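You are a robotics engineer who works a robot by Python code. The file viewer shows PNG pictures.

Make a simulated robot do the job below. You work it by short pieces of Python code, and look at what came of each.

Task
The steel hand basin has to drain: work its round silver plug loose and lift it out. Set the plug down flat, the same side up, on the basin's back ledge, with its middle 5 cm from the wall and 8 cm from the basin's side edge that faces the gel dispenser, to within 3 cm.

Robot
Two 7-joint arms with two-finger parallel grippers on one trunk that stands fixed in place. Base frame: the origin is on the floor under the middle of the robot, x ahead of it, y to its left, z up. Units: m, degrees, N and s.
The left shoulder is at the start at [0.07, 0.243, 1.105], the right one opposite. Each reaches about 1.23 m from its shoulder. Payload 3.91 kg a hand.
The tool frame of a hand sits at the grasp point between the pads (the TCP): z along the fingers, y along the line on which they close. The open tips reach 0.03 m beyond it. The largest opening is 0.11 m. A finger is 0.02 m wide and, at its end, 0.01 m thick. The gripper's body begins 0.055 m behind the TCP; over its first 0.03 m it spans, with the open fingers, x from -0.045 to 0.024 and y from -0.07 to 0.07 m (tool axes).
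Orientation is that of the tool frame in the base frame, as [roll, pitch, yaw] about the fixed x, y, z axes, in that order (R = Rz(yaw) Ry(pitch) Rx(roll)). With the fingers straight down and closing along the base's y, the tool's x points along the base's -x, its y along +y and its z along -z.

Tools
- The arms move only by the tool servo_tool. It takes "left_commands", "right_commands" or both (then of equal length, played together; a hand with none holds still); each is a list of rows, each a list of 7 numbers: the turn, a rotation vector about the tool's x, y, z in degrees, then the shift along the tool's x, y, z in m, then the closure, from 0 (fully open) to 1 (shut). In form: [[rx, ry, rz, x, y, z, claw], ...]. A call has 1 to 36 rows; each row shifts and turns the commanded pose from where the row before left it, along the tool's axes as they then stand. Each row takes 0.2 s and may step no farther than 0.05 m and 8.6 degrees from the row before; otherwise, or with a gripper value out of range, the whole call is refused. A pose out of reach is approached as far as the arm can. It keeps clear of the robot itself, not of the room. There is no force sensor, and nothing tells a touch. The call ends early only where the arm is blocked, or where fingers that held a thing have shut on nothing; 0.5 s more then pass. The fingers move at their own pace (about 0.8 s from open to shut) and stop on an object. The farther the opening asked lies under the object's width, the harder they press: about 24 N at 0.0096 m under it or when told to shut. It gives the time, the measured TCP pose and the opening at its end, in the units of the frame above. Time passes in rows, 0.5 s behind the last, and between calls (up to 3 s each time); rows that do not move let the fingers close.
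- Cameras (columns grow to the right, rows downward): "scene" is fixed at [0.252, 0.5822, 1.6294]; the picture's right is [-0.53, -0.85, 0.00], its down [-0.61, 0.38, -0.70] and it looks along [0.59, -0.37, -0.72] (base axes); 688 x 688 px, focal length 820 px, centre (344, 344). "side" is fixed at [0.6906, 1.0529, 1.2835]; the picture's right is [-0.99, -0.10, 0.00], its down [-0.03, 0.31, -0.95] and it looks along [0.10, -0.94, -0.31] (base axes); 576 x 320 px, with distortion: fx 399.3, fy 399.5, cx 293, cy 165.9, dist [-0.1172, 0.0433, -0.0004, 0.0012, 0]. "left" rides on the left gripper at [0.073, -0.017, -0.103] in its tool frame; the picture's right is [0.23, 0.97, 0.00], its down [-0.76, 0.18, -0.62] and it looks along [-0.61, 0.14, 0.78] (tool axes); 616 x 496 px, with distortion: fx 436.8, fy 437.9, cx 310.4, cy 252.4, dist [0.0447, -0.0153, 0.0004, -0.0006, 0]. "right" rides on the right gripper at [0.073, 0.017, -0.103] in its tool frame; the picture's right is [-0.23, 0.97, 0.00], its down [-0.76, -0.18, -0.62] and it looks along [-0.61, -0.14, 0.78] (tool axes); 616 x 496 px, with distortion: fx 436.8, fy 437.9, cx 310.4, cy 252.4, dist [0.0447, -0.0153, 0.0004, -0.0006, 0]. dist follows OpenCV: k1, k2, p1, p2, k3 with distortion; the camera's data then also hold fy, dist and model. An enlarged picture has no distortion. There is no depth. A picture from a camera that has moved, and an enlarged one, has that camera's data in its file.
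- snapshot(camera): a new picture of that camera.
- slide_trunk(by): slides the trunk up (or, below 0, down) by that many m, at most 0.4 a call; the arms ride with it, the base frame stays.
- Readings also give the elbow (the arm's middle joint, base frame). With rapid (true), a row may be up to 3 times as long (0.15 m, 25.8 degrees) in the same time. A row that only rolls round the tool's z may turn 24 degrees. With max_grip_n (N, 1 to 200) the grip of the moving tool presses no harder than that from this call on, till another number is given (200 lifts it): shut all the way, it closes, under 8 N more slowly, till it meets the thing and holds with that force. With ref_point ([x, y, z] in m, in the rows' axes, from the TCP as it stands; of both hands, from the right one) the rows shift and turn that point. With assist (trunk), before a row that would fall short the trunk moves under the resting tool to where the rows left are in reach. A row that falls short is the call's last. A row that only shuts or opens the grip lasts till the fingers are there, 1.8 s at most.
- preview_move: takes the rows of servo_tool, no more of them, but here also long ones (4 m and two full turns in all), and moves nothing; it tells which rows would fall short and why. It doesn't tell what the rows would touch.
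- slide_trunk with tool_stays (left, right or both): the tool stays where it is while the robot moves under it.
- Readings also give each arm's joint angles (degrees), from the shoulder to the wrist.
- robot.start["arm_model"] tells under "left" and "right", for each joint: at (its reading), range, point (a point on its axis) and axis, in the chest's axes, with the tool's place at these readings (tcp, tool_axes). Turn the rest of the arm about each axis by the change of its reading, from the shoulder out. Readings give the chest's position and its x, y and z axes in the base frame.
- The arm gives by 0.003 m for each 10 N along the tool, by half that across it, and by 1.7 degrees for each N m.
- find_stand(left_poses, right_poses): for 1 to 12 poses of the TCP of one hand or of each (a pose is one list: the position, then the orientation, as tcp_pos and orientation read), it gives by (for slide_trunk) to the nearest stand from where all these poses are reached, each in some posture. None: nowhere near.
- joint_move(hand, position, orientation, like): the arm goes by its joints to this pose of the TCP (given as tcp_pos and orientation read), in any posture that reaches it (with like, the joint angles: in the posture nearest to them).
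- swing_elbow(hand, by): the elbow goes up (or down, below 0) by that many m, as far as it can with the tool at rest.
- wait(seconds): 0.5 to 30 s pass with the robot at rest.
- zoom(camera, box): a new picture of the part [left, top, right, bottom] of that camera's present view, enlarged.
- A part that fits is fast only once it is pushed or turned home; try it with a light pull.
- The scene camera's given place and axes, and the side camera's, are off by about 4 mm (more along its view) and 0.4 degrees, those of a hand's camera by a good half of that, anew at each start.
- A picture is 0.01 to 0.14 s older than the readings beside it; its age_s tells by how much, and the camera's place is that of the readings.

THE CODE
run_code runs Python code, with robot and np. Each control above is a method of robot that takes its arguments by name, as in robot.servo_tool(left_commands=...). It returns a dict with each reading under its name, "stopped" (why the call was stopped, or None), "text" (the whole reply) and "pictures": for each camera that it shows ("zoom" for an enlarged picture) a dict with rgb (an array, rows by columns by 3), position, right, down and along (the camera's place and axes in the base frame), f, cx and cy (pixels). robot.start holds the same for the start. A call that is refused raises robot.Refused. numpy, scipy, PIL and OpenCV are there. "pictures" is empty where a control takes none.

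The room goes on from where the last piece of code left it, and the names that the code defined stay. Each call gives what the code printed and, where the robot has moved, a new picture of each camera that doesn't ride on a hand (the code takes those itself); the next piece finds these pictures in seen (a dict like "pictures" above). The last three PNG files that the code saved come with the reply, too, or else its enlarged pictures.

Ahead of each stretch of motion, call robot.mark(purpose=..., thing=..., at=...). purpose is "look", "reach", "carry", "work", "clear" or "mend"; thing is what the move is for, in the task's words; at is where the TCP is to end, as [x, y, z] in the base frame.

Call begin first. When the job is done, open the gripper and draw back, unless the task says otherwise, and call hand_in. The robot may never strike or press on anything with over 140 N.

Request:
begin()

```text
The code runs in /workdir/runs/start0.
time_s: 0.0
left_tcp_pos: [0.6096, 0.6197, 1.1307]
left_orientation: [180.0, -0.2, -180.0]
left_opening: 0.1099
left_joint angles: [80.8, 81.9, -54.6, 106.1, 96.1, -115.3, 25.0]
left_elbow: [0.1808, 0.7742, 1.1095]
right_tcp_pos: [0.6816, -0.0122, 1.1452]
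right_orientation: [-179.9, 0.0, -180.0]
right_opening: 0.11
right_joint angles: [90.2, 26.6, -63.4, 106.3, 97.8, -115.2, 81.4]
right_elbow: [0.5681, -0.4575, 1.1243]
trunk travel left (down, up): [-0.55, 0.39]
chest position: [0.0091, 0.0042, 1.1036]
chest axes: [[1.0, 0.0, -0.0084], [0.0, 1.0, -0.0036], [0.0084, 0.0036, 1.0]]
at 0 s; pictures: scene, side
```

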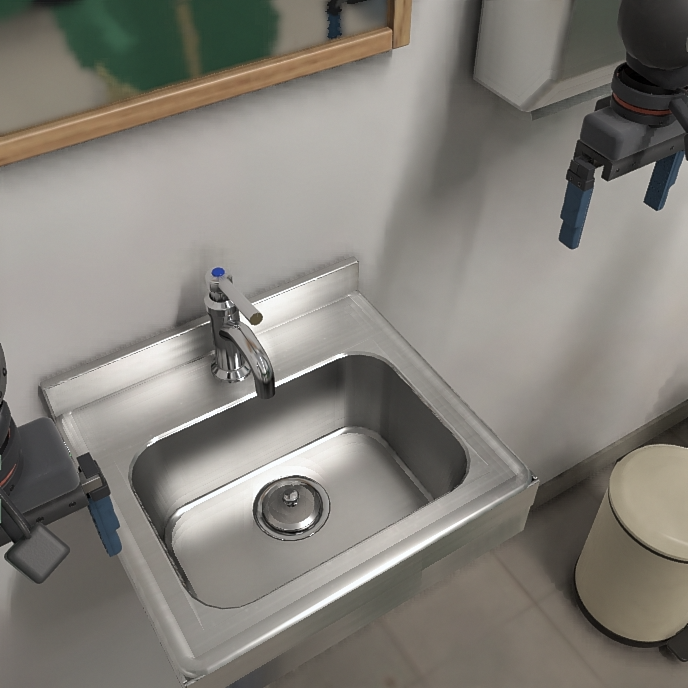

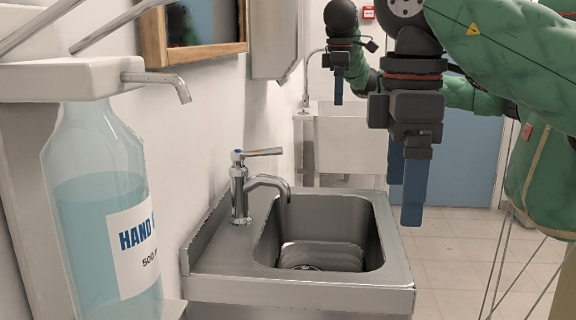

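```python
import numpy as np, json
from PIL import Image
print(robot.start.keys())
print(robot.start['text'])
for k,v in robot.start['pictures'].items():
    print(k,{a:b for a,b in v.items() if a!='rgb'})
print(robot.start['arm_model'])
z=robot.zoom(camera='scene',box=[232,448,352,568]); 
Image.fromarray(z['pictures']['zoom']['rgb']).save('z1.png'); print({a:b for a,b in z['pictures']['zoom'].items() if a!='rgb'})
l=robot.snapshot(camera='left'); Image.fromarray(l['pictures']['left']['rgb']).save('l.png')
r=robot.snapshot(camera='right'); Image.fromarray(r['pictures']['right']['rgb']).save('r.png')
```

```text
dict_keys(['stopped', 'text', 'time_s', 'left_tcp_pos', 'left_orientation', 'left_opening', 'left_joint angles', 'left_elbow', 'right_tcp_pos', 'right_orientation', 'right_opening', 'right_joint angles', 'right_elbow', 'trunk travel left (down, up)', 'chest position', 'chest axes', 'pictures', 'arm_model'])
time_s: 0.0
left_tcp_pos: [0.6096, 0.6197, 1.1307]
left_orientation: [180.0, -0.2, -180.0]
left_opening: 0.1099
left_joint angles: [80.8, 81.9, -54.6, 106.1, 96.1, -115.3, 25.0]
left_elbow: [0.1808, 0.7742, 1.1095]
right_tcp_pos: [0.6816, -0.0122, 1.1452]
right_orientation: [-179.9, 0.0, -180.0]
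right_opening: 0.11
right_joint angles: [90.2, 26.6, -63.4, 106.3, 97.8, -115.2, 81.4]
right_elbow: [0.5681, -0.4575, 1.1243]
trunk travel left (down, up): [-0.55, 0.39]
chest position: [0.0091, 0.0042, 1.1036]
chest axes: [[1.0, 0.0, -0.0084], [0.0, 1.0, -0.0036], [0.0084, 0.0036, 1.0]]
scene {'position': array([0.252 , 0.5822, 1.6294]), 'right': array([-0.5307, -0.8475,  0.    ]), 'down': array([-0.6073,  0.3803, -0.6975]), 'along': array([ 0.5912, -0.3702, -0.7166]), 'f': 819.7, 'cx': 344.0, 'cy': 344.0, 'age_s': 0.084}
right {'position': array([0.6088, 0.006 , 1.2483]), 'right': array([ 0.2264,  0.974 , -0.0013]), 'down': array([ 0.7626, -0.1765,  0.6223]), 'along': array([ 0.606 , -0.1419, -0.7827]), 'f': 436.8, 'cx': 310.4, 'cy': 252.4, 'fy': 437.9, 'dist': array([ 0.0447, -0.0153,  0.0004, -0.0006,  0.    ]), 'model': 'radial', 'age_s': 0.029}
left {'position': array([0.5381, 0.6041, 1.2342]), 'right': array([-2.268e-01,  9.740e-01,  2.000e-04]), 'down': array([0.7634, 0.1776, 0.6211]), 'along': array([ 0.6049,  0.141 , -0.7838]), 'f': 436.8, 'cx': 310.4, 'cy': 252.4, 'fy': 437.9, 'dist': array([ 0.0447, -0.0153,  0.0004, -0.0006,  0.    ]), 'model': 'radial', 'age_s': 0.035}
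side {'position': array([0.6906, 1.0529, 1.2835]), 'right': array([-0.9946, -0.1042,  0.    ]), 'down': array([-0.0325,  0.3102, -0.9501]), 'along': array([ 0.099 , -0.9449, -0.3119]), 'f': 399.3, 'cx': 293.0, 'cy': 165.9, 'fy': 399.5, 'dist': array([-0.1172,  0.0433, -0.0004,  0.0012,  0.    ]), 'model': 'radial', 'age_s': 0.091}
{'left': {'at': [80.83, 81.94, -54.58, 106.06, 96.08, -115.33, 25.03], 'range': [[-66.0, 170.0], [-23.0, 147.0], [-147.0, 147.0], [2.0, 144.0], [-164.0, 164.0], [-115.0, 115.0], [-172.0, 172.0]], 'point': [[0.0607, 0.1518, 0.0018], [0.0607, 0.2385, 0.0021], [0.0832, 0.3991, -0.0007], [0.1685, 0.7697, 0.0094], [0.3123, 0.7423, 0.0833], [0.588, 0.6115, 0.232], [0.5888, 0.6118, 0.177]], 'axis': [[0.0, -1.0, -0.0036], [0.151, -0.0036, 0.9885], [-0.1386, -0.9902, 0.0176], [0.4443, -0.078, -0.8925], [-0.8122, 0.3853, -0.438], [-0.423, -0.9061, -0.0127], [-0.0156, -0.0067, 0.9999]], 'slides': [False, False, False, False, False, False, False], 'tcp': [0.5909, 0.6127, 0.042], 'tool_axes': [[-0.9999, 0.0001, -0.0156], [0.0, 1.0, 0.0067], [0.0156, 0.0067, -0.9999]]}, 'right': {'at': [90.2, 26.58, -63.44, 106.32, 97.75, -115.25, 81.42], 'range': [[-66.0, 170.0], [-23.0, 147.0], [-147.0, 147.0], [2.0, 144.0], [-164.0, 164.0], [-115.0, 115.0], [-172.0, 172.0]], 'point': [[0.0607, -0.1599, 0.0007], [0.0607, -0.2465, 0.0004], [0.2058, -0.3191, 0.0018], [0.559, -0.4589, 0.0221], [0.6153, -0.324, 0.0965], [0.6587, -0.0213, 0.2438], [0.6596, -0.021, 0.1888]], 'axis': [[0.0, -1.0, -0.0036], [0.0119, 0.0036, -0.9999], [0.8942, -0.4475, 0.009], [-0.2107, -0.4031, 0.8906], [0.1277, 0.8919, 0.4339], [0.9887, -0.1489, 0.0151], [0.0161, 0.0058, -0.9999]], 'slides': [False, False, False, False, False, False, False], 'tcp': [0.6617, -0.0202, 0.0538], 'tool_axes': [[-0.9999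, -0.0004, -0.0161], [-0.0005, 1.0, 0.0058], [0.0161, 0.0058, -0.9999]]}}
{'position': array([0.252 , 0.5822, 1.6294]), 'right': array([-0.5307, -0.8475,  0.    ]), 'down': array([-0.6073,  0.3803, -0.6975]), 'along': array([ 0.5912, -0.3702, -0.7166]), 'f': 4699.7, 'cx': 642.1, 'cy': -596.3, 'age_s': 0.084}
at 0 s; pictures: z1.png, l.png, r.png
```

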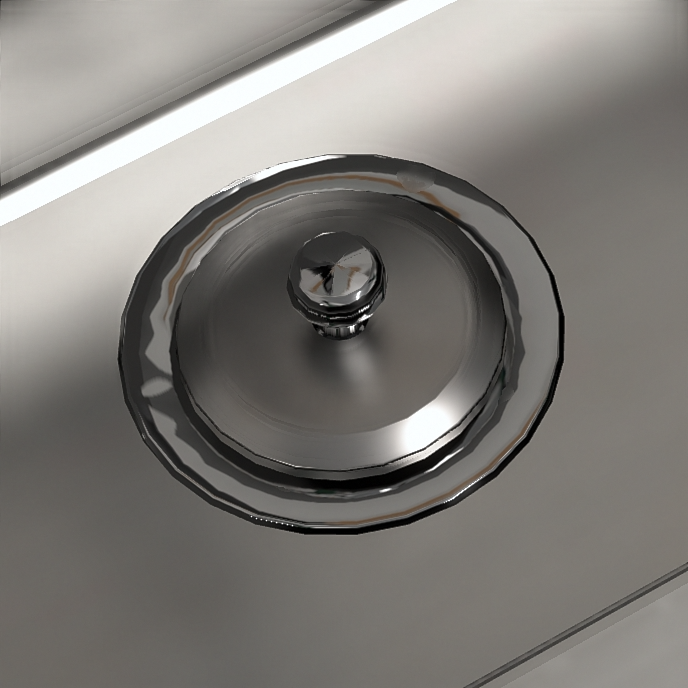

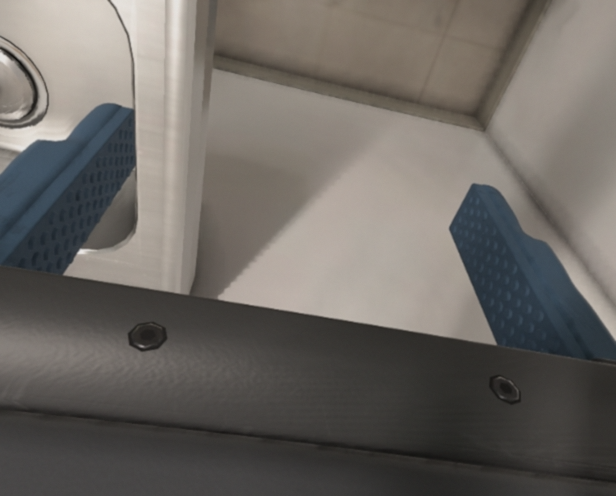

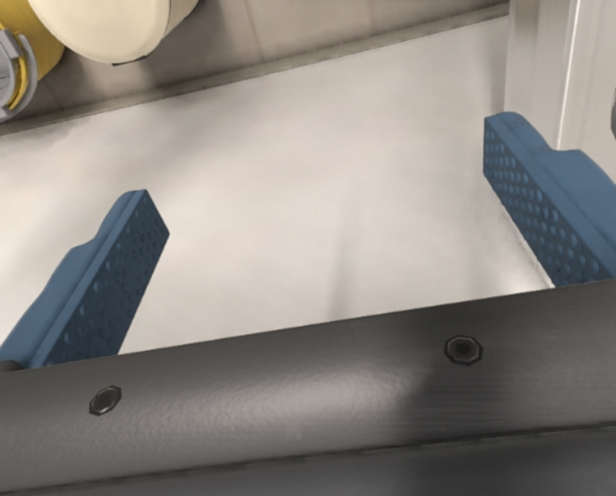

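```python
import cv2
from scipy.spatial.transform import Rotation as Rot
P={}
def zz(cam,box,name):
    z=robot.zoom(camera=cam,box=box)['pictures']['zoom']; P[name]=z
    Image.fromarray(z['rgb']).save(name+'.png'); print(name,z['rgb'].shape,{a:b for a,b in z.items() if a in('f','cx','cy','fy')}); return z
def ray(p,u,v):
    if 'dist' in p:
        K=np.array([[p['f'],0,p['cx']],[0,p.get('fy',p['f']),p['cy']],[0,0,1]])
        x,y=cv2.undistortPoints(np.array([[[u,v]]],float),K,np.array(p['dist'])).ravel()
    else:
        x=(u-p['cx'])/p['f']; y=(v-p['cy'])/p.get('fy',p['f'])
    d=x*np.array(p['right'])+y*np.array(p['down'])+np.array(p['along'])
    return np.array(p['position']),d/np.linalg.norm(d)
def proj(p,X):
    X=np.atleast_2d(X).astype(float)-p['position']
    c=np.stack([X@p['right'],X@p['down'],X@p['along']],1)
    K=np.array([[p['f'],0,p['cx']],[0,p.get('fy',p['f']),p['cy']],[0,0,1]])
    return cv2.projectPoints(c,np.zeros(3),np.zeros(3),K,np.array(p.get('dist',np.zeros(5))))[0].reshape(-1,2)
def tri(*rs):
    A=np.zeros((3,3));b=np.zeros(3)
    for o,d in rs:
        M=np.eye(3)-np.outer(d,d);A+=M;b+=M@o
    X=np.linalg.solve(A,b)
    return X,[round(float(np.linalg.norm(np.cross(X-o,d))),4) for o,d in rs]
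def onz(r,z): o,d=r; return o+d*(z-o[2])/d[2]
P['plug']=z['pictures']['zoom']; P['l0']=l['pictures']['left']; P['r0']=r['pictures']['right']
P['scene']=robot.start['pictures']['scene'];P['side']=robot.start['pictures']['side']
zz('side',[170,130,430,320],'s1')
zz('scene',[160,240,380,460],'c1')
zz('left',[0,0,250,310],'l1')
```

```text
s1 (320, 576, 3) {'f': 655.2, 'cx': 276.2, 'cy': 59.6}
c1 (688, 688, 3) {'f': 2563.5, 'cx': 575.4, 'cy': 325.2}
l1 (500, 616, 3) {'f': 714.8, 'cx': 504.6, 'cy': 406.6}
at 0 s; pictures: s1.png, c1.png, l1.png
```

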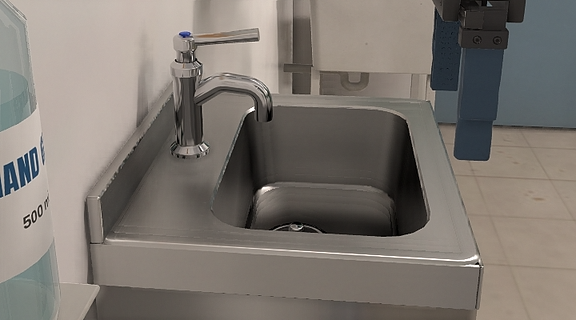

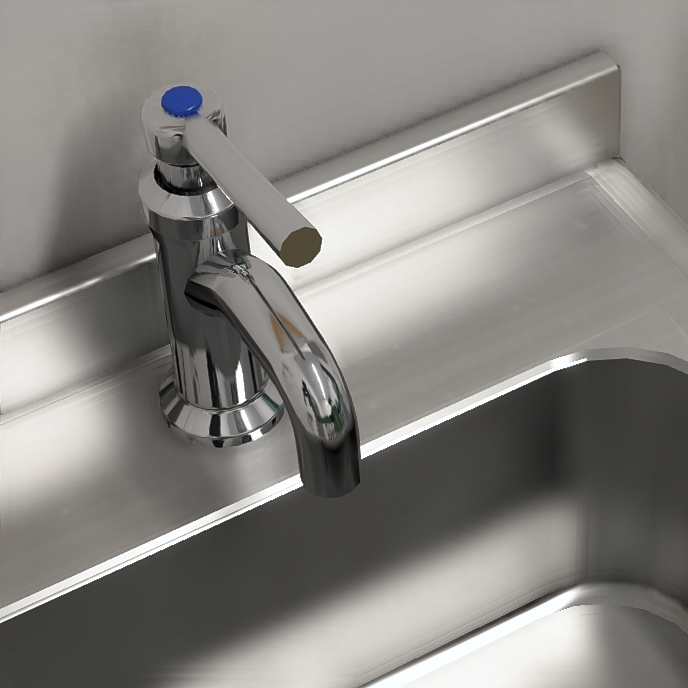

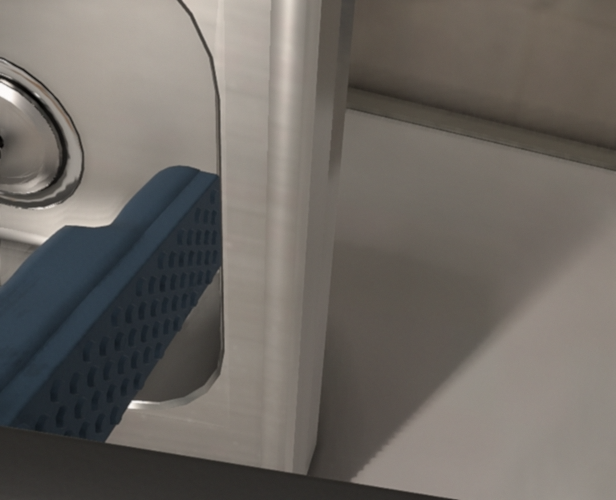

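```python
zz('side',[258,240,354,293],'s2')
zz('side',[200,140,350,230],'s3')
zz('side',[170,235,290,302],'s4')
```

```text
s2 (320, 576, 3) {'f': 2343.6, 'cx': 210.5, 'cy': -436.6}
s3 (320, 576, 3) {'f': 1407.0, 'cx': 352.5, 'cy': 91.9}
s4 (320, 576, 3) {'f': 1821.1, 'cx': 582.6, 'cy': -316.4}
at 0 s; pictures: s2.png, s3.png, s4.png
```

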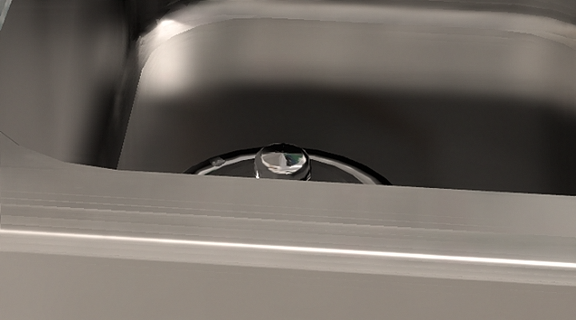

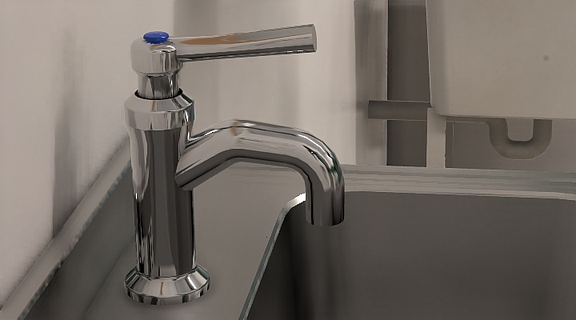

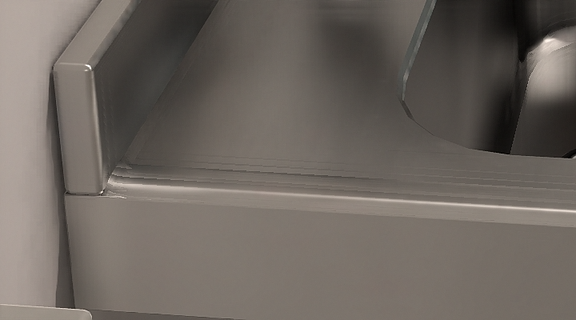

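```python
zz('scene',[20,350,150,480],'c2')
zz('scene',[130,568,250,688],'c3')
zz('side',[350,260,446,313],'s5')
```

```text
c2 (688, 688, 3) {'f': 4338.2, 'cx': 1714.7, 'cy': -31.8}
c3 (688, 688, 3) {'f': 4699.7, 'cx': 1226.9, 'cy': -1284.3}
s5 (320, 576, 3) {'f': 2247.8, 'cx': -317.6, 'cy': -533.9}
at 0 s; pictures: c2.png, c3.png, s5.png
```

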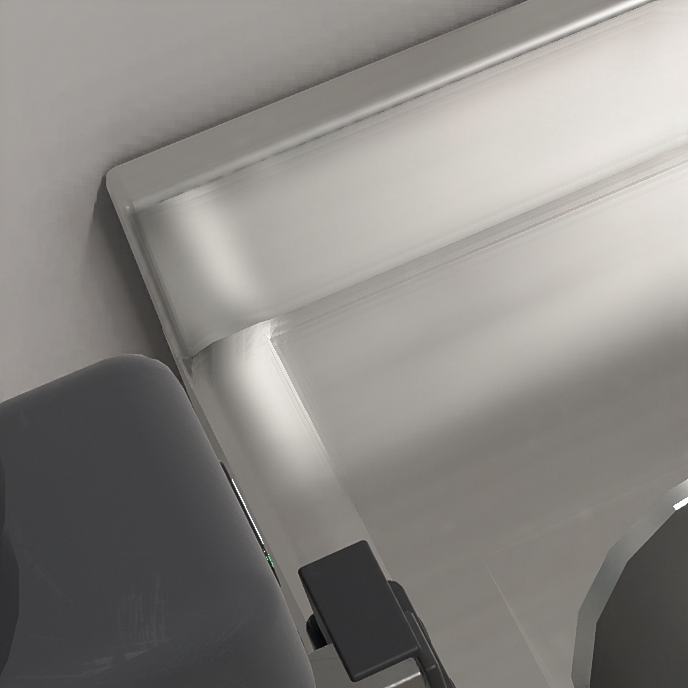

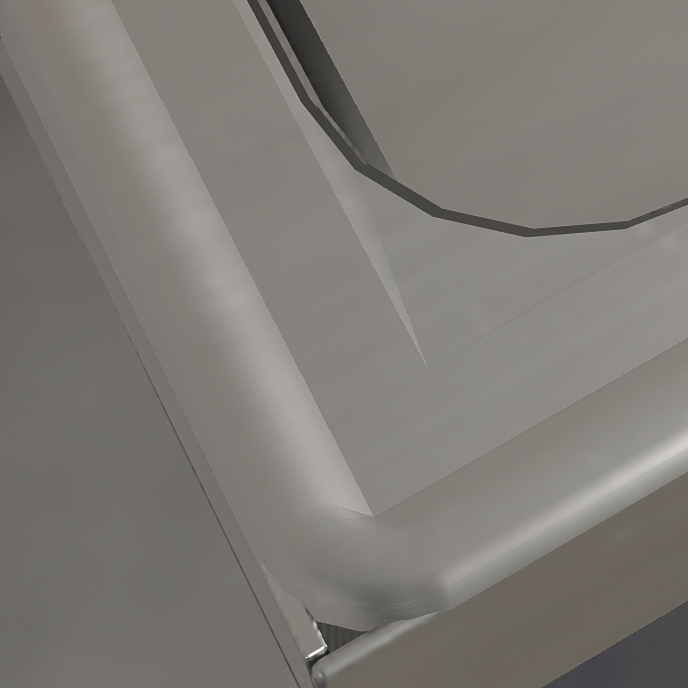

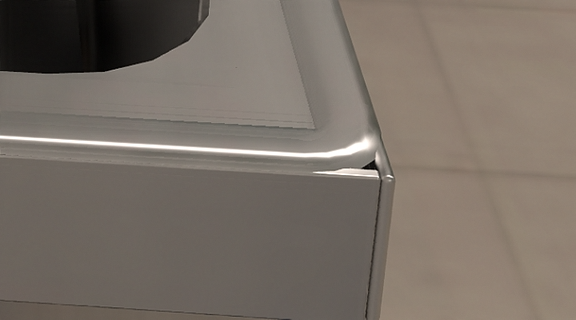

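```python
np.set_printoptions(precision=4,suppress=True)
def T(*a):
    return tri(*[ray(P[n],u,v) for n,u,v in a])
print('knob top',T(('plug',336,266),('s2',282,155)))
print('blue cap',T(('c1',182,99),('s3',156,35)))
print('lever end',T(('c1',301,247),('s3',315,38)))
print('spout end',T(('c1',331,484),('s3',325,221)))
print('backsplash top back corner',T(('c2',106,173),('s4',54,65)))
print('backsplash top front corner',T(('c2',131,209),('s4',90,68)))
print('backsplash bottom front corner',T(('c2',188,360),('s4',103,192)))
print('front corner',T(('c3',312,660),('s5',379,175)))
print('front inner corner',T(('c3',373,516),('s5',316,129)))
print('back inner corner',T(('c2',271,338),('s4',125,163)))
print('faucet base',T(('c1',222,402),('s3',167,284)))
```

```text
knob top (array([0.7376, 0.3508, 0.8364]), [0.0024, 0.0024])
blue cap (array([0.8671, 0.3509, 1.078 ]), [0.0025, 0.0025])
lever end (array([0.7824, 0.351 , 1.0792]), [0.0022, 0.0022])
spout end (array([0.7767, 0.3518, 0.975 ]), [0.0034, 0.0034])
backsplash top back corner (array([0.9149, 0.5488, 0.9785]), [0.0025, 0.0025])
backsplash top front corner (array([0.9035, 0.5476, 0.9775]), [0.0023, 0.0023])
backsplash bottom front corner (array([0.9029, 0.5481, 0.931 ]), [0.0023, 0.0023])
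front corner (array([0.5624, 0.5478, 0.9306]), [0.0023, 0.0023])
front inner corner (array([0.5762, 0.5314, 0.9324]), [0.0018, 0.0018])
back inner corner (array([0.9006, 0.5314, 0.9309]), [0.0031, 0.0031])
faucet base (array([0.8663, 0.3525, 0.9331]), [0.0032, 0.0032])
at 0 s; pictures: none, as the robot has not moved
```

```python
zz('side',[300,0,520,125],'g1')
zz('side',[300,110,520,235],'g2')
zz('scene',[0,380,220,600],'g3')
for n,(u,v) in dict(back1=(200,418),back2=(300,371),left=(160,540),front=(350,552),right=(430,405),front2=(260,602)).items():
    print(n,onz(ray(P['scene'],u,v),0.931))
```

```text
g1 (320, 576, 3) {'f': 958.2, 'cx': -6.6, 'cy': 418.1}
g2 (320, 576, 3) {'f': 985.2, 'cx': -11.2, 'cy': 142.8}
g3 (688, 688, 3) {'f': 2563.5, 'cx': 1075.8, 'cy': -112.6}
back1 [0.8161 0.4147 0.931 ]
back2 [0.8183 0.2874 0.931 ]
left [0.6988 0.5118 0.931 ]
front [0.5906 0.3634 0.931 ]
right [0.6976 0.1907 0.931 ]
front2 [0.591  0.4601 0.931 ]
at 0 s; pictures: g1.png, g2.png, g3.png
```

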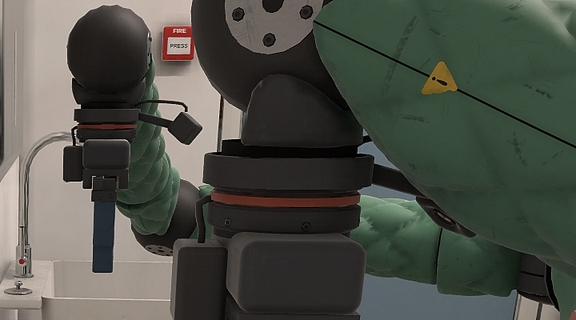

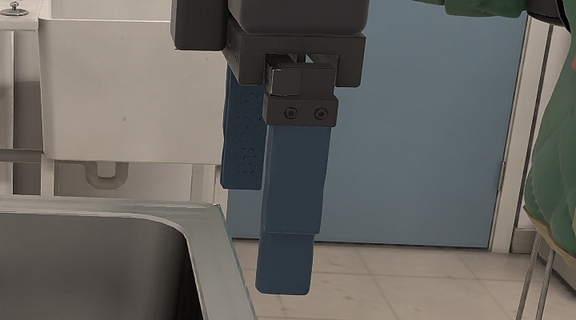

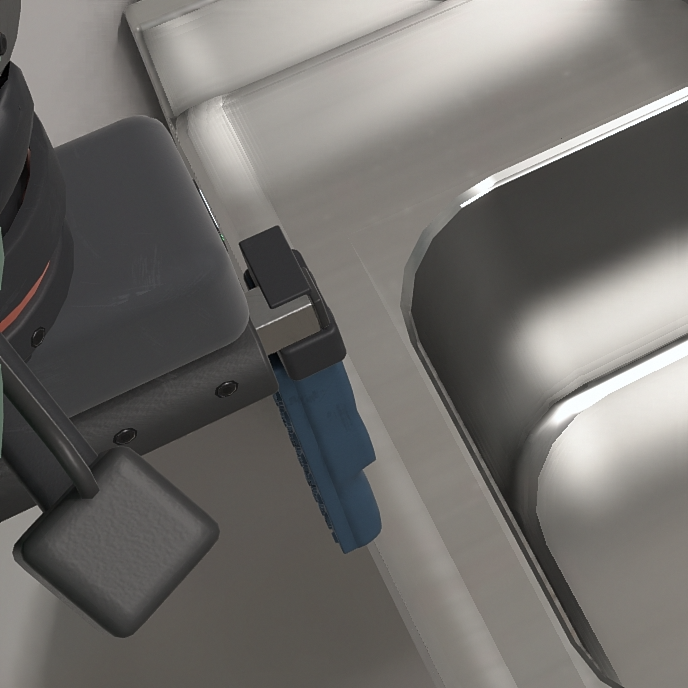

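```python
g=zz('side',[300,0,400,56],'g4')
g=zz('side',[300,52,400,108],'g5')
def ony(r,y): o,d=r; return o+d*(y-o[1])/d[1]
tcpR=np.array(robot.start['right_tcp_pos'])
for nm in('g4','g5'):
    im=cv2.resize(P[nm]['rgb'],None,fx=2,fy=2,interpolation=cv2.INTER_CUBIC)
    im=(255*(im/255.)**0.6).astype(np.uint8)
    for dz in np.arange(-0.04,0.26,0.02):
        a=proj(P[nm],[tcpR+[0.1,0,dz],tcpR+[-0.14,0,dz]])*2
        cv2.line(im,tuple(a[0].astype(int).tolist()),tuple(a[1].astype(int).tolist()),(255,255,0),1)
        cv2.putText(im,'%.2f'%dz,tuple(a[1].astype(int).tolist()),0,0.5,(255,0,0),1)
    for dx in np.arange(-0.14,0.11,0.02):
        a=proj(P[nm],[tcpR+[dx,0,-0.04],tcpR+[dx,0,0.26]])*2
        cv2.line(im,tuple(a[0].astype(int).tolist()),tuple(a[1].astype(int).tolist()),(255,0,0) if abs(dx)<1e-6 else (255,255,0),1)
    Image.fromarray(im).save(nm+'.png')
```

```text
g4 (320, 576, 3) {'f': 2146.5, 'cx': -26.1, 'cy': 915.2}
g5 (320, 576, 3) {'f': 2213.0, 'cx': -32.6, 'cy': 641.4}
at 0 s; pictures: g4.png, g5.png
```

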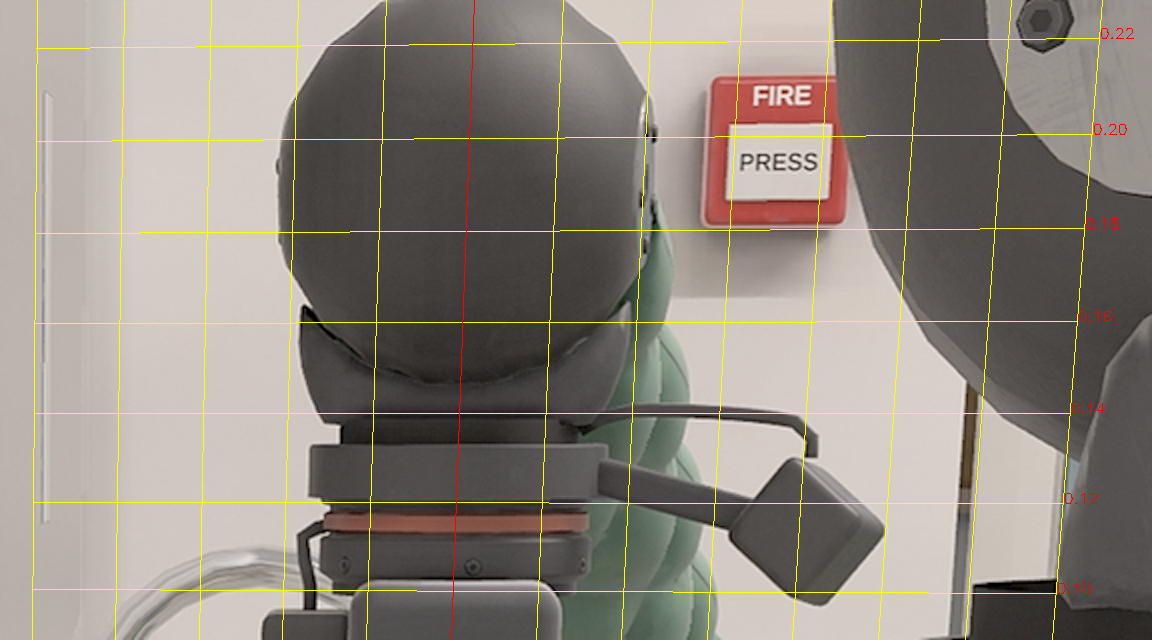

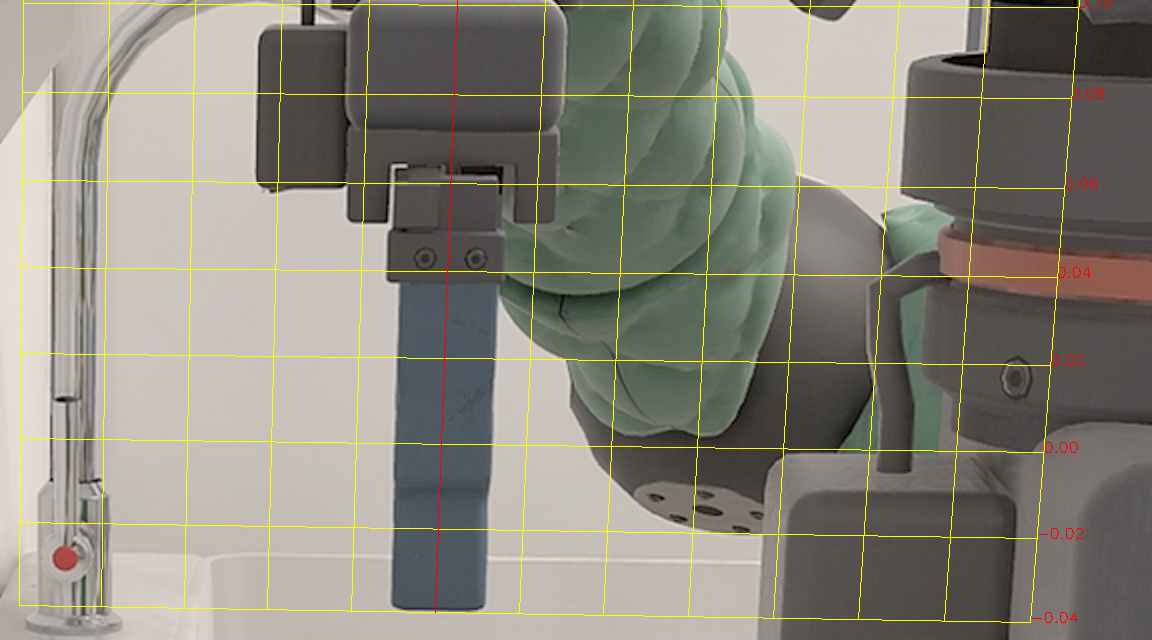

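```python
R0=np.diag([-1.,1,-1])
def Rt(tilt,yaw=0): return Rot.from_euler('z',yaw,degrees=True).as_matrix()@Rot.from_euler('y',-tilt,degrees=True).as_matrix()@R0
print(Rt(15))
def box(x,y,z,n=9):
    g=np.stack(np.meshgrid(np.linspace(*x,n),np.linspace(*y,2*n),np.linspace(*z,n)),-1).reshape(-1,3);return g
def cyl(r,z):
    return np.array([[r*np.cos(a),r*np.sin(a),h] for a in np.linspace(0,6.28,36) for h in np.linspace(*z,8)])
sph=np.random.default_rng(0).normal(size=(800,3));sph/=np.linalg.norm(sph,axis=1)[:,None]
camb=box((0.063,0.101),(-0.014,0.014),(-0.131,-0.097),5)@Rot.from_euler('z',-13.1,degrees=True).as_matrix().T
HAND=np.vstack([box((-0.024,0.024),(-0.06,0.06),(-0.103,-0.052)),box((-0.045,-0.024),(-0.04,0.04),(-0.097,-0.058)),cyl(0.037,(-0.16,-0.10)),sph*0.046+[0,0,-0.19],camb])
def segd(X,a,b):
    a=np.array(a);b=np.array(b);t=np.clip((X-a)@(b-a)/((b-a)@(b-a)),0,1);return np.linalg.norm(X-a-t[:,None]*(b-a),axis=1)
def clear(p,R):
    X=HAND@R.T+p
    fa=min((segd(X,(0.7767,0.351,0.978),(0.7767,0.351,1.005))-0.012).min(),(segd(X,(0.785,0.351,1.012),(0.83,0.351,1.022))-0.012).min(),(segd(X,(0.786,0.351,1.079),(0.867,0.351,1.07))-0.009).min(),(segd(X,(0.867,0.351,0.93),(0.867,0.351,1.07))-0.022).min())
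    # bowl
    q=np.abs(X[:,:2]-[0.704,0.351])-[0.113-0.045,0.16-0.045]
    ins=0.045-(np.linalg.norm(np.maximum(q,0),axis=1)+np.minimum(q.max(1),0))
    dz=X[:,2]-0.934
    d=np.where(ins>0,np.hypot(ins,np.maximum(dz,0)),np.maximum(dz,ins))
    return round(fa,4),round(d.min(),4),round(0.903-X[:,0].max(),4)
K=np.array([0.7376,0.351,0.830])
for tilt in(10,13,16,20):
  for yaw in(-30,-15,0,15,30):
    R=Rt(tilt,yaw);p=K-0.0235*R[:,2]
    print(tilt,yaw,clear(p,R),clear(p+[0,0,0.03],R),clear(p+[0,0,0.06],R))
def pose(r): return np.array(r['left_tcp_pos']),Rot.from_euler('xyz',r['left_orientation'],degrees=True).as_matrix()
def rows_for(p,R,path):
    out=[]
    for q,S,c in path:
        out.append([*Rot.from_matrix(R.T@S).as_rotvec(degrees=True),*(R.T@(q-p)),float(c)]);p,R=q,S
    return [[float(v) for v in r] for r in out]
p0,Rs=pose(robot.start)
R=Rt(15,0);pg=K-0.0235*R[:,2]
print(robot.preview_move(left_commands=rows_for(p0,Rs,[(pg-0.15*R[:,2],R,0.5),(pg,R,0.5),(pg+[-0.03,0,0.16],R,0.5),(np.array([0.857,0.468,1.0]),R,0.5),(np.array([0.857,0.468,0.98]),R,0.5)]))['text'])
```

```text
[[-0.9659  0.      0.2588]
 [ 0.      1.      0.    ]
 [-0.2588  0.     -0.9659]]
10 -30 (np.float64(0.012), np.float64(0.0285), np.float64(0.1193)) (np.float64(-0.003), np.float64(0.0361), np.float64(0.1193)) (np.float64(-0.008), np.float64(0.0531), np.float64(0.1193))
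10 -15 (np.float64(0.0139), np.float64(0.0258), np.float64(0.1259)) (np.float64(0.0008), np.float64(0.0385), np.float64(0.1259)) (np.float64(-0.0042), np.float64(0.0595), np.float64(0.1259))
10 0 (np.float64(0.0147), np.float64(0.0248), np.float64(0.1352)) (np.float64(0.0023), np.float64(0.0373), np.float64(0.1352)) (np.float64(-0.0028), np.float64(0.0625), np.float64(0.1352))
10 15 (np.float64(0.0139), np.float64(0.0312), np.float64(0.1259)) (np.float64(0.0008), np.float64(0.042), np.float64(0.1259)) (np.float64(-0.0042), np.float64(0.0595), np.float64(0.1259))
10 30 (np.float64(0.012), np.float64(0.0333), np.float64(0.1193)) (np.float64(-0.003), np.float64(0.0361), np.float64(0.1193)) (np.float64(-0.008), np.float64(0.0531), np.float64(0.1193))
13 -30 (np.float64(0.0147), np.float64(0.0229), np.float64(0.1233)) (np.float64(0.0027), np.float64(0.0329), np.float64(0.1233)) (np.float64(-0.0035), np.float64(0.0561), np.float64(0.1233))
13 -15 (np.float64(0.0174), np.float64(0.0195), np.float64(0.1304)) (np.float64(0.0064), np.float64(0.0304), np.float64(0.1304)) (np.float64(0.0004), np.float64(0.0553), np.float64(0.1304))
13 0 (np.float64(0.0184), np.float64(0.0182), np.float64(0.1399)) (np.float64(0.0078), np.float64(0.0291), np.float64(0.1399)) (np.float64(0.0018), np.float64(0.0546), np.float64(0.1399))
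13 15 (np.float64(0.0174), np.float64(0.0246), np.float64(0.1304)) (np.float64(0.0064), np.float64(0.0341), np.float64(0.1304)) (np.float64(0.0004), np.float64(0.0574), np.float64(0.1304))
13 30 (np.float64(0.0147), np.float64(0.0373), np.float64(0.1233)) (np.float64(0.0027), np.float64(0.0404), np.float64(0.1233)) (np.float64(-0.0035), np.float64(0.0561), np.float64(0.1233))
16 -30 (np.float64(0.019), np.float64(0.0164), np.float64(0.1274)) (np.float64(0.0082), np.float64(0.0256), np.float64(0.1274)) (np.float64(0.0012), np.float64(0.0499), np.float64(0.1274))
16 -15 (np.float64(0.0221), np.float64(0.0123), np.float64(0.135)) (np.float64(0.012), np.float64(0.0226), np.float64(0.135)) (np.float64(0.0051), np.float64(0.0473), np.float64(0.135))
16 0 (np.float64(0.0232), np.float64(0.0111), np.float64(0.1446)) (np.float64(0.0133), np.float64(0.021), np.float64(0.1446)) (np.float64(0.0065), np.float64(0.0466), np.float64(0.1446))
16 15 (np.float64(0.0221), np.float64(0.0179), np.float64(0.135)) (np.float64(0.012), np.float64(0.0265), np.float64(0.135)) (np.float64(0.0051), np.float64(0.0493), np.float64(0.135))
16 30 (np.float64(0.019), np.float64(0.0329), np.float64(0.1274)) (np.float64(0.0082), np.float64(0.0404), np.float64(0.1274)) (np.float64(0.0012), np.float64(0.058), np.float64(0.1274))
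20 -30 (np.float64(0.0261), np.float64(0.0076), np.float64(0.1329)) (np.float64(0.0153), np.float64(0.0166), np.float64(0.1329)) (np.float64(0.0075), np.float64(0.0397), np.float64(0.1329))
20 -15 (np.float64(0.0295), np.float64(0.0026), np.float64(0.1411)) (np.float64(0.0189), np.float64(0.0128), np.float64(0.1411)) (np.float64(0.0114), np.float64(0.0366), np.float64(0.1411))
20 0 (np.float64(0.0307), np.float64(0.0012), np.float64(0.151)) (np.float64(0.0202), np.float64(0.0109), np.float64(0.151)) (np.float64(0.0128), np.float64(0.0359), np.float64(0.151))
20 15 (np.float64(0.0295), np.float64(0.0086), np.float64(0.1411)) (np.float64(0.0189), np.float64(0.0176), np.float64(0.1411)) (np.float64(0.0114), np.float64(0.0385), np.float64(0.1411))
20 30 (np.float64(0.0261), np.float64(0.0237), np.float64(0.1329)) (np.float64(0.0153), np.float64(0.0328), np.float64(0.1329)) (np.float64(0.0075), np.float64(0.0477), np.float64(0.1329))
every row is in reach
at 0 s; pictures: scene, side
```

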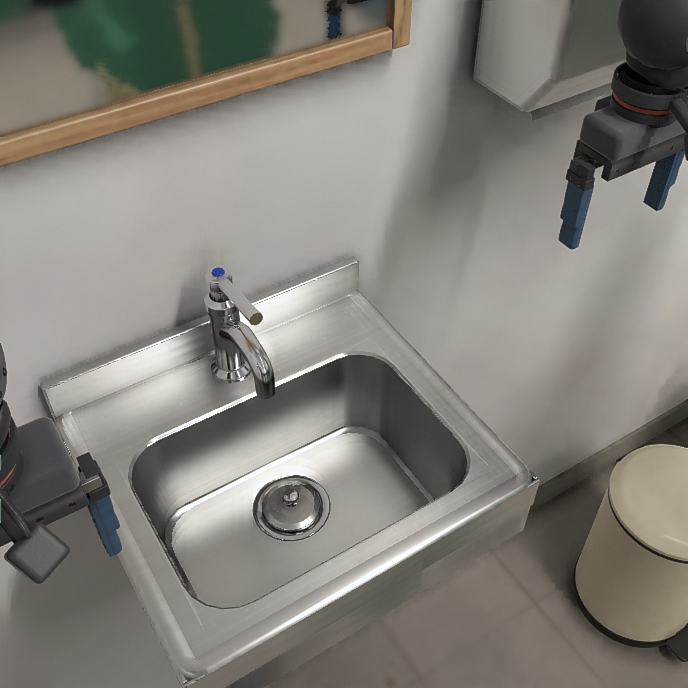

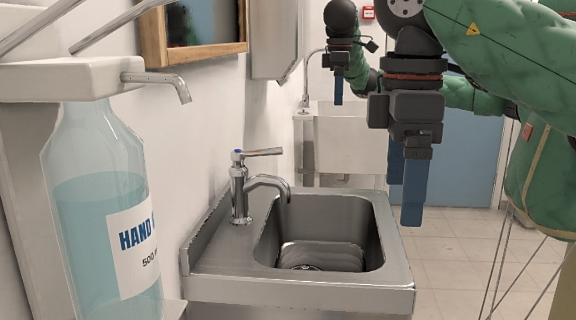

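```python
from scipy.spatial.transform import Slerp
from math import comb
def bez(pts,n,ease=True):
    pts=np.array(pts,float);k=len(pts)-1
    t=np.linspace(0,1,400)
    B=sum(comb(k,i)*((1-t)**(k-i)*t**i)[:,None]*pts[i] for i in range(k+1))
    s=np.r_[0,np.cumsum(np.linalg.norm(np.diff(B,axis=0),axis=1))];s/=s[-1]
    u=np.arange(1,n+1)/n
    if ease: u=0.3*u+0.7*(3*u**2-2*u**3)
    return np.stack([np.interp(u,s,B[:,i]) for i in range(3)],1),u
def sl(A,B,u): return Slerp([0,1],Rot.from_matrix([A,B]))(np.clip(u,0,1)).as_matrix()
Rg=Rt(18,25);pg=K-0.0235*Rg[:,2]
pre=pg+[-0.022,0,0.055]
pts,u=bez([p0,[0.65,0.42,1.12],[0.685,0.35,1.03],pre],14)
path=[(q,S,0.55*min(1,a/0.8)) for q,S,a in zip(pts,sl(Rs,Rg,u/0.8),u)]
cl=np.array([clear(q,S) for q,S,c in path]);print(pg,pre,cl.min(0))
rows=rows_for(p0,Rs,path)
print(np.abs(np.array(rows)).max(0),np.linalg.norm(np.array(rows)[:,3:6],axis=1).max())
pv=robot.preview_move(left_commands=rows)['text'];print(pv)
if cl.min()>0.015 and 'every row' in pv:
    robot.mark(purpose='reach',thing='round silver plug',at=pg.tolist())
    r=robot.servo_tool(left_commands=rows);print(r['text']);cmd=(pre.copy(),Rg.copy())
    print(Rot.from_matrix(Rg).as_euler('xyz',degrees=True))
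    P['l2']=robot.snapshot(camera='left')['pictures']['left'];Image.fromarray(P['l2']['rgb']).save('l2.png')
    k=proj(P['l2'],[0.7376,0.3508,0.8364])[0];print(k)
    zz('left',[int(k[0]-125),max(0,int(k[1]-110)),int(k[0]+125),max(0,int(k[1]-110))+200],'l3')
```

```text
[0.731  0.3479 0.8523] [0.709  0.3479 0.9073] [0.0258 0.035  0.1545]
[0.4657 2.1473 2.9737 0.0056 0.0355 0.03   0.55  ] 0.03914521759682718
every row is in reach
time_s: 4.1
left_tcp_pos: [0.7107, 0.3502, 0.9088]
left_orientation: [-179.9, 18.0, -155.3]
left_opening: 0.0511
left_joint angles: [68.7, 62.4, -65.4, 120.3, 66.0, -95.9, 77.6]
left_elbow: [0.3377, 0.7041, 1.0198]
right_tcp_pos: [0.6817, -0.012, 1.1452]
right_orientation: [-179.9, -0.1, -180.0]
right_opening: 0.11
right_joint angles: [90.3, 26.4, -63.5, 106.3, 97.8, -115.4, 81.6]
right_elbow: [0.5692, -0.4529, 1.1247]
left joints allow a turn about the tool's z of: [250.0, -100.0]
trunk travel left (down, up): [-0.55, 0.39]
chest position: [0.0104, 0.0031, 1.103]
chest axes: [[1.0, 0.0, -0.0094], [0.0, 1.0, -0.0024], [0.0094, 0.0024, 1.0]]
[ 180.   18. -155.]
[288.6227 122.232 ]
l3 (500, 616, 3) {'f': 1081.0, 'cx': 362.7, 'cy': 593.1}
at 4 s; pictures: scene, side, l2.png, l3.png
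```

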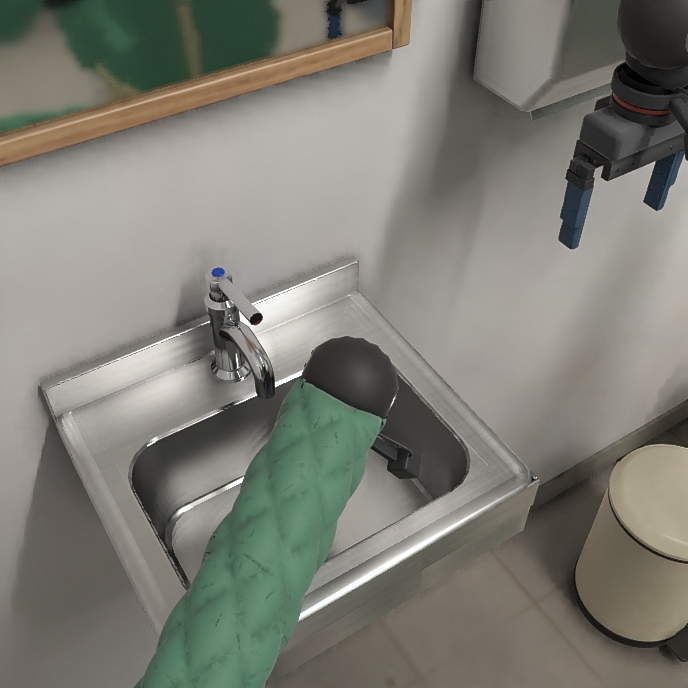

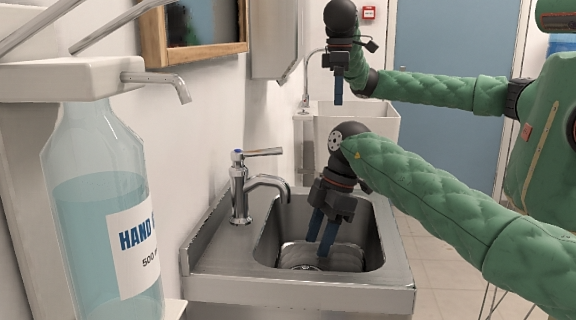

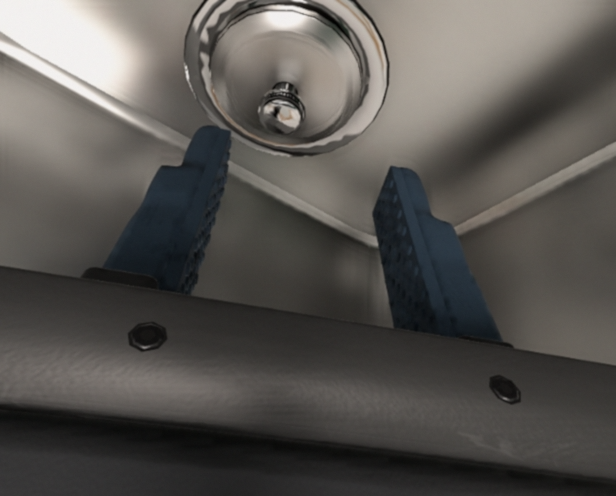

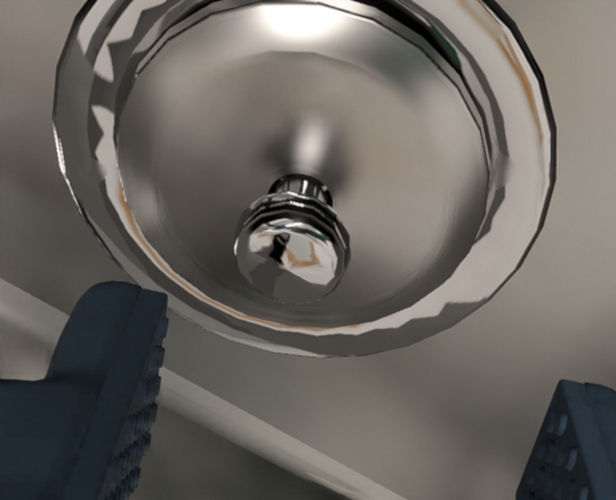

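```python
from scipy.optimize import least_squares
print('knob',T(('plug',336,266),('s2',282,155),('l3',290,266)))
print('knob',T(('s2',282,155),('l3',290,266)))
print('knob',T(('plug',336,266),('l3',290,266)))
def circ(name,pts,z):
    Q=np.array([onz(ray(P[name],*p),z) for p in pts])[:,:2]
    s=least_squares(lambda c:np.linalg.norm(Q-c[:2],axis=1)-c[2],[*Q.mean(0),0.03]);return s.x,np.abs(s.fun).max().round(4)
fl_s=[(119,350),(565,335),(340,154),(345,534),(170,220),(510,210),(170,470),(500,472)]
fl_l=[(52,120),(556,150),(340,357),(75,0),(500,0),(100,245),(490,298),(210,334),(540,230)]
d_s=[(170,340),(506,325),(335,191),(340,470),(215,432),(460,428),(215,235)]
d_l=[(116,150),(490,170),(290,2),(320,326),(160,45),(440,60),(440,280),(170,265)]
for z in(0.80,0.805,0.81,0.815,0.82):
    print(z,circ('plug',fl_s,z),circ('l3',fl_l,z))
for z in(0.805,0.81,0.815,0.82):
    print(z,circ('plug',d_s,z),circ('l3',d_l,z))
pm,Rm=pose(r)
for sy in(-1,1):
  for sx in(-1,1):
    print(sy,sx,proj(P['l2'],pm+Rm@[sx*0.01,sy*0.0511/2,0.03]))
zz('left',[170,100,450,326],'l4')
print(P['l2']['position'],P['l3']['position'],P['l4']['position'])
```

```text
knob (array([0.7386, 0.3491, 0.835 ]), [0.0032, 0.002, 0.0014])
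knob (array([0.7393, 0.3477, 0.8359]), [0.0003, 0.0003])
knob (array([0.7406, 0.3496, 0.8305]), [0.0019, 0.0019])
0.8 (array([0.7415, 0.3489, 0.0461]), np.float64(0.001)) (array([0.7453, 0.3503, 0.0487]), np.float64(0.0006))
0.805 (array([0.7386, 0.3503, 0.0459]), np.float64(0.001)) (array([0.7422, 0.3488, 0.0473]), np.float64(0.0006))
0.81 (array([0.7356, 0.3517, 0.0456]), np.float64(0.001)) (array([0.739 , 0.3472, 0.046 ]), np.float64(0.0006))
0.815 (array([0.7327, 0.3531, 0.0453]), np.float64(0.0009)) (array([0.7358, 0.3456, 0.0447]), np.float64(0.0006))
0.82 (array([0.7297, 0.3545, 0.045 ]), np.float64(0.0009)) (array([0.7326, 0.344 , 0.0434]), np.float64(0.0005))
0.805 (array([0.7408, 0.3498, 0.0344]), np.float64(0.0008)) (array([0.7446, 0.3503, 0.0353]), np.float64(0.0007))
0.81 (array([0.7379, 0.3512, 0.0342]), np.float64(0.0008)) (array([0.7413, 0.3487, 0.0343]), np.float64(0.0007))
0.815 (array([0.7349, 0.3526, 0.0339]), np.float64(0.0008)) (array([0.738 , 0.3471, 0.0333]), np.float64(0.0006))
0.82 (array([0.7319, 0.354 , 0.0337]), np.float64(0.0007)) (array([0.7348, 0.3455, 0.0323]), np.float64(0.0006))
-1 -1 [[236.0985 189.7929]]
-1 1 [[243.8213 136.2995]]
1 -1 [[376.3611 217.7788]]
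1 1 [[395.5333 169.3571]]
l4 (500, 616, 3) {'f': 965.5, 'cx': 308.6, 'cy': 336.4}
[0.6278 0.2921 0.9839] [0.6278 0.2921 0.9839] [0.6278 0.2921 0.9839]
at 4 s; pictures: l4.png
```

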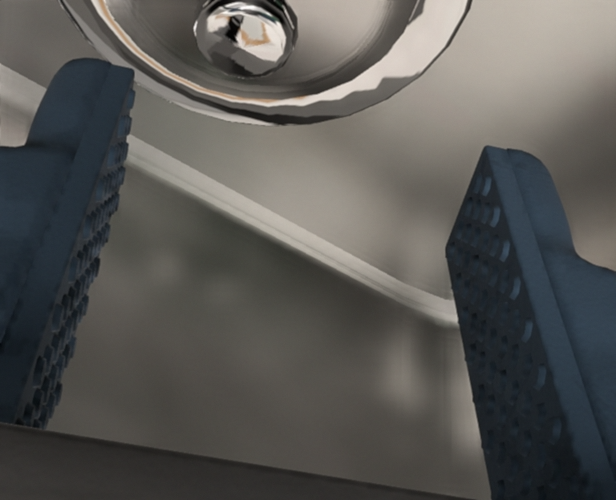

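```python
K=np.array([0.738,0.3505,0.830]);pg=K-0.0235*Rg[:,2]
pm,Rm=pose(r)
pts,u=bez([pm,pg+[-0.008,0,0.024],pg],5)
path=[(q,S,0.55+0.08*a) for q,S,a in zip(pts,sl(Rm,Rg,u),u)]
print(np.array([clear(q,S) for q,S,c in path]).min(0))
robot.mark(purpose='reach',thing='round silver plug',at=pg.tolist())
r=robot.servo_tool(left_commands=rows_for(pm,Rm,path));print(r['text'],pg)
def snap(n):
    P[n]=robot.snapshot(camera='left')['pictures']['left'];Image.fromarray(P[n]['rgb']).save(n+'.png')
snap('l5')
zz('side',[220,130,400,290],'s6')
```

```text
[0.0219 0.0215 0.1321]
time_s: 5.5
left_tcp_pos: [0.7294, 0.345, 0.8533]
left_orientation: [179.8, 18.1, -154.8]
left_opening: 0.0413
left_joint angles: [66.0, 60.8, -68.1, 117.5, 61.7, -92.2, 78.0]
left_elbow: [0.3435, 0.6993, 0.9963]
right_tcp_pos: [0.6818, -0.0121, 1.1452]
right_orientation: [-179.9, -0.1, -180.0]
right_opening: 0.11
right_joint angles: [90.3, 26.4, -63.5, 106.3, 97.8, -115.4, 81.6]
right_elbow: [0.5692, -0.4529, 1.1247]
left joints allow a turn about the tool's z of: [250.0, -100.0]
trunk travel left (down, up): [-0.55, 0.39]
chest position: [0.0106, 0.003, 1.1031]
chest axes: [[1.0, 0.0, -0.0096], [0.0, 1.0, -0.0023], [0.0096, 0.0023, 1.0]] [0.7314 0.3474 0.8523]
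s6 (320, 576, 3) {'f': 785.9, 'cx': 253.7, 'cy': 71.2}
at 6 s; pictures: scene, side, l5.png, s6.png
```

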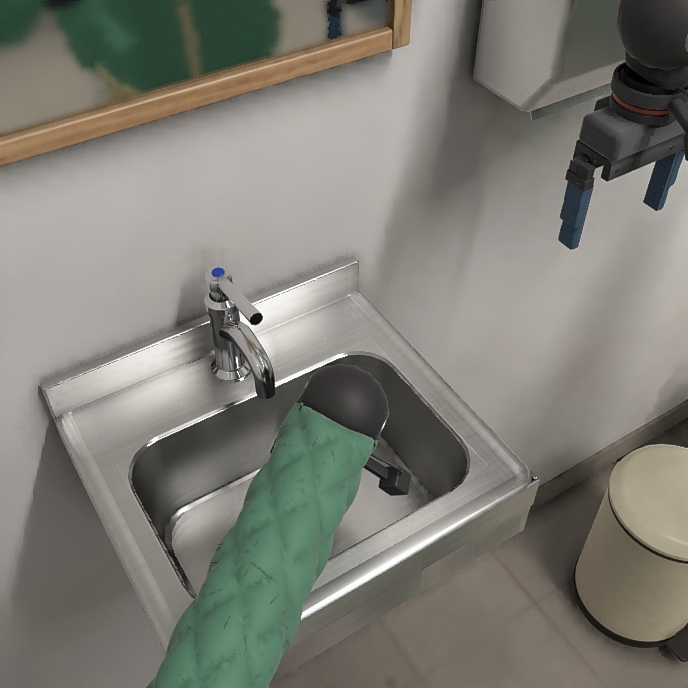

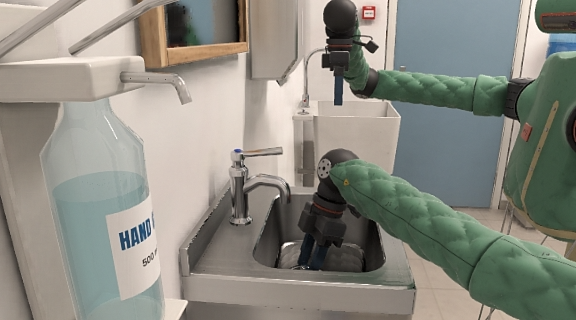

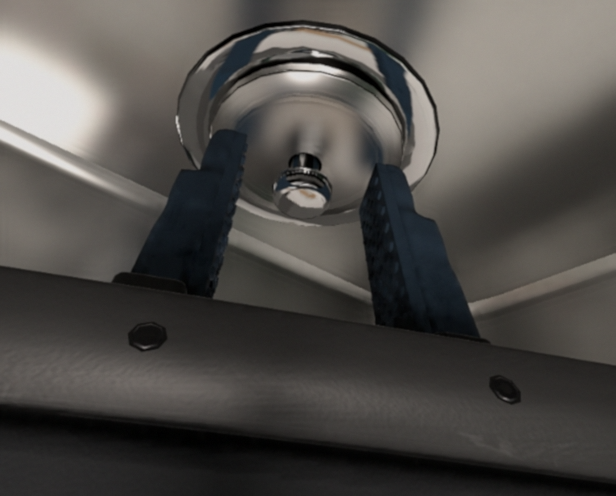

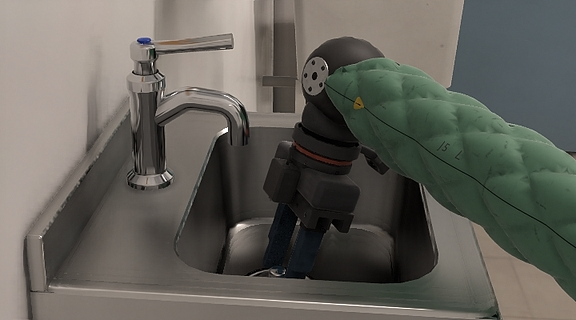

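```python
zz('left',[190,50,430,243],'l6')
zz('side',[258,232,354,285],'s7')
pm,Rm=pose(r)
for sy in(-1,1):
  for sx in(-1,1):
    print(sy,sx,proj(P['l6'],pm+Rm@[sx*0.01,sy*0.0413/2,0.03]),proj(P['s7'],pm+Rm@[sx*0.01,sy*0.0413/2,0.03]))
print(proj(P['l6'],pm+Rm@[0,0,0.0235]))
fl=[(177,115),(438,130),(305,21),(310,224),(220,44),(395,50),(192,165),(420,182)]
for z in(0.805,0.81,0.815): print(z,circ('l5',fl,z))
```

```text
l6 (500, 616, 3) {'f': 1124.9, 'cx': 308.7, 'cy': 520.0}
s7 (320, 576, 3) {'f': 2355.1, 'cx': 210.4, 'cy': -391.3}
-1 -1 [[143.6036 365.8802]] [[240.6036 200.668 ]]
-1 1 [[165.6232 230.4141]] [[290.9335 206.2229]]
1 -1 [[435.6793 423.3711]] [[282.6612 264.2861]]
1 1 [[481.1166 298.1259]] [[334.9137 269.4708]]
[[308.8557 357.7714]]
0.805 (array([0.7428, 0.3496, 0.0473]), np.float64(0.0006))
0.81 (array([0.7388, 0.347 , 0.0453]), np.float64(0.0006))
0.815 (array([0.7349, 0.3445, 0.0434]), np.float64(0.0005))
at 6 s; pictures: l6.png, s7.png
```

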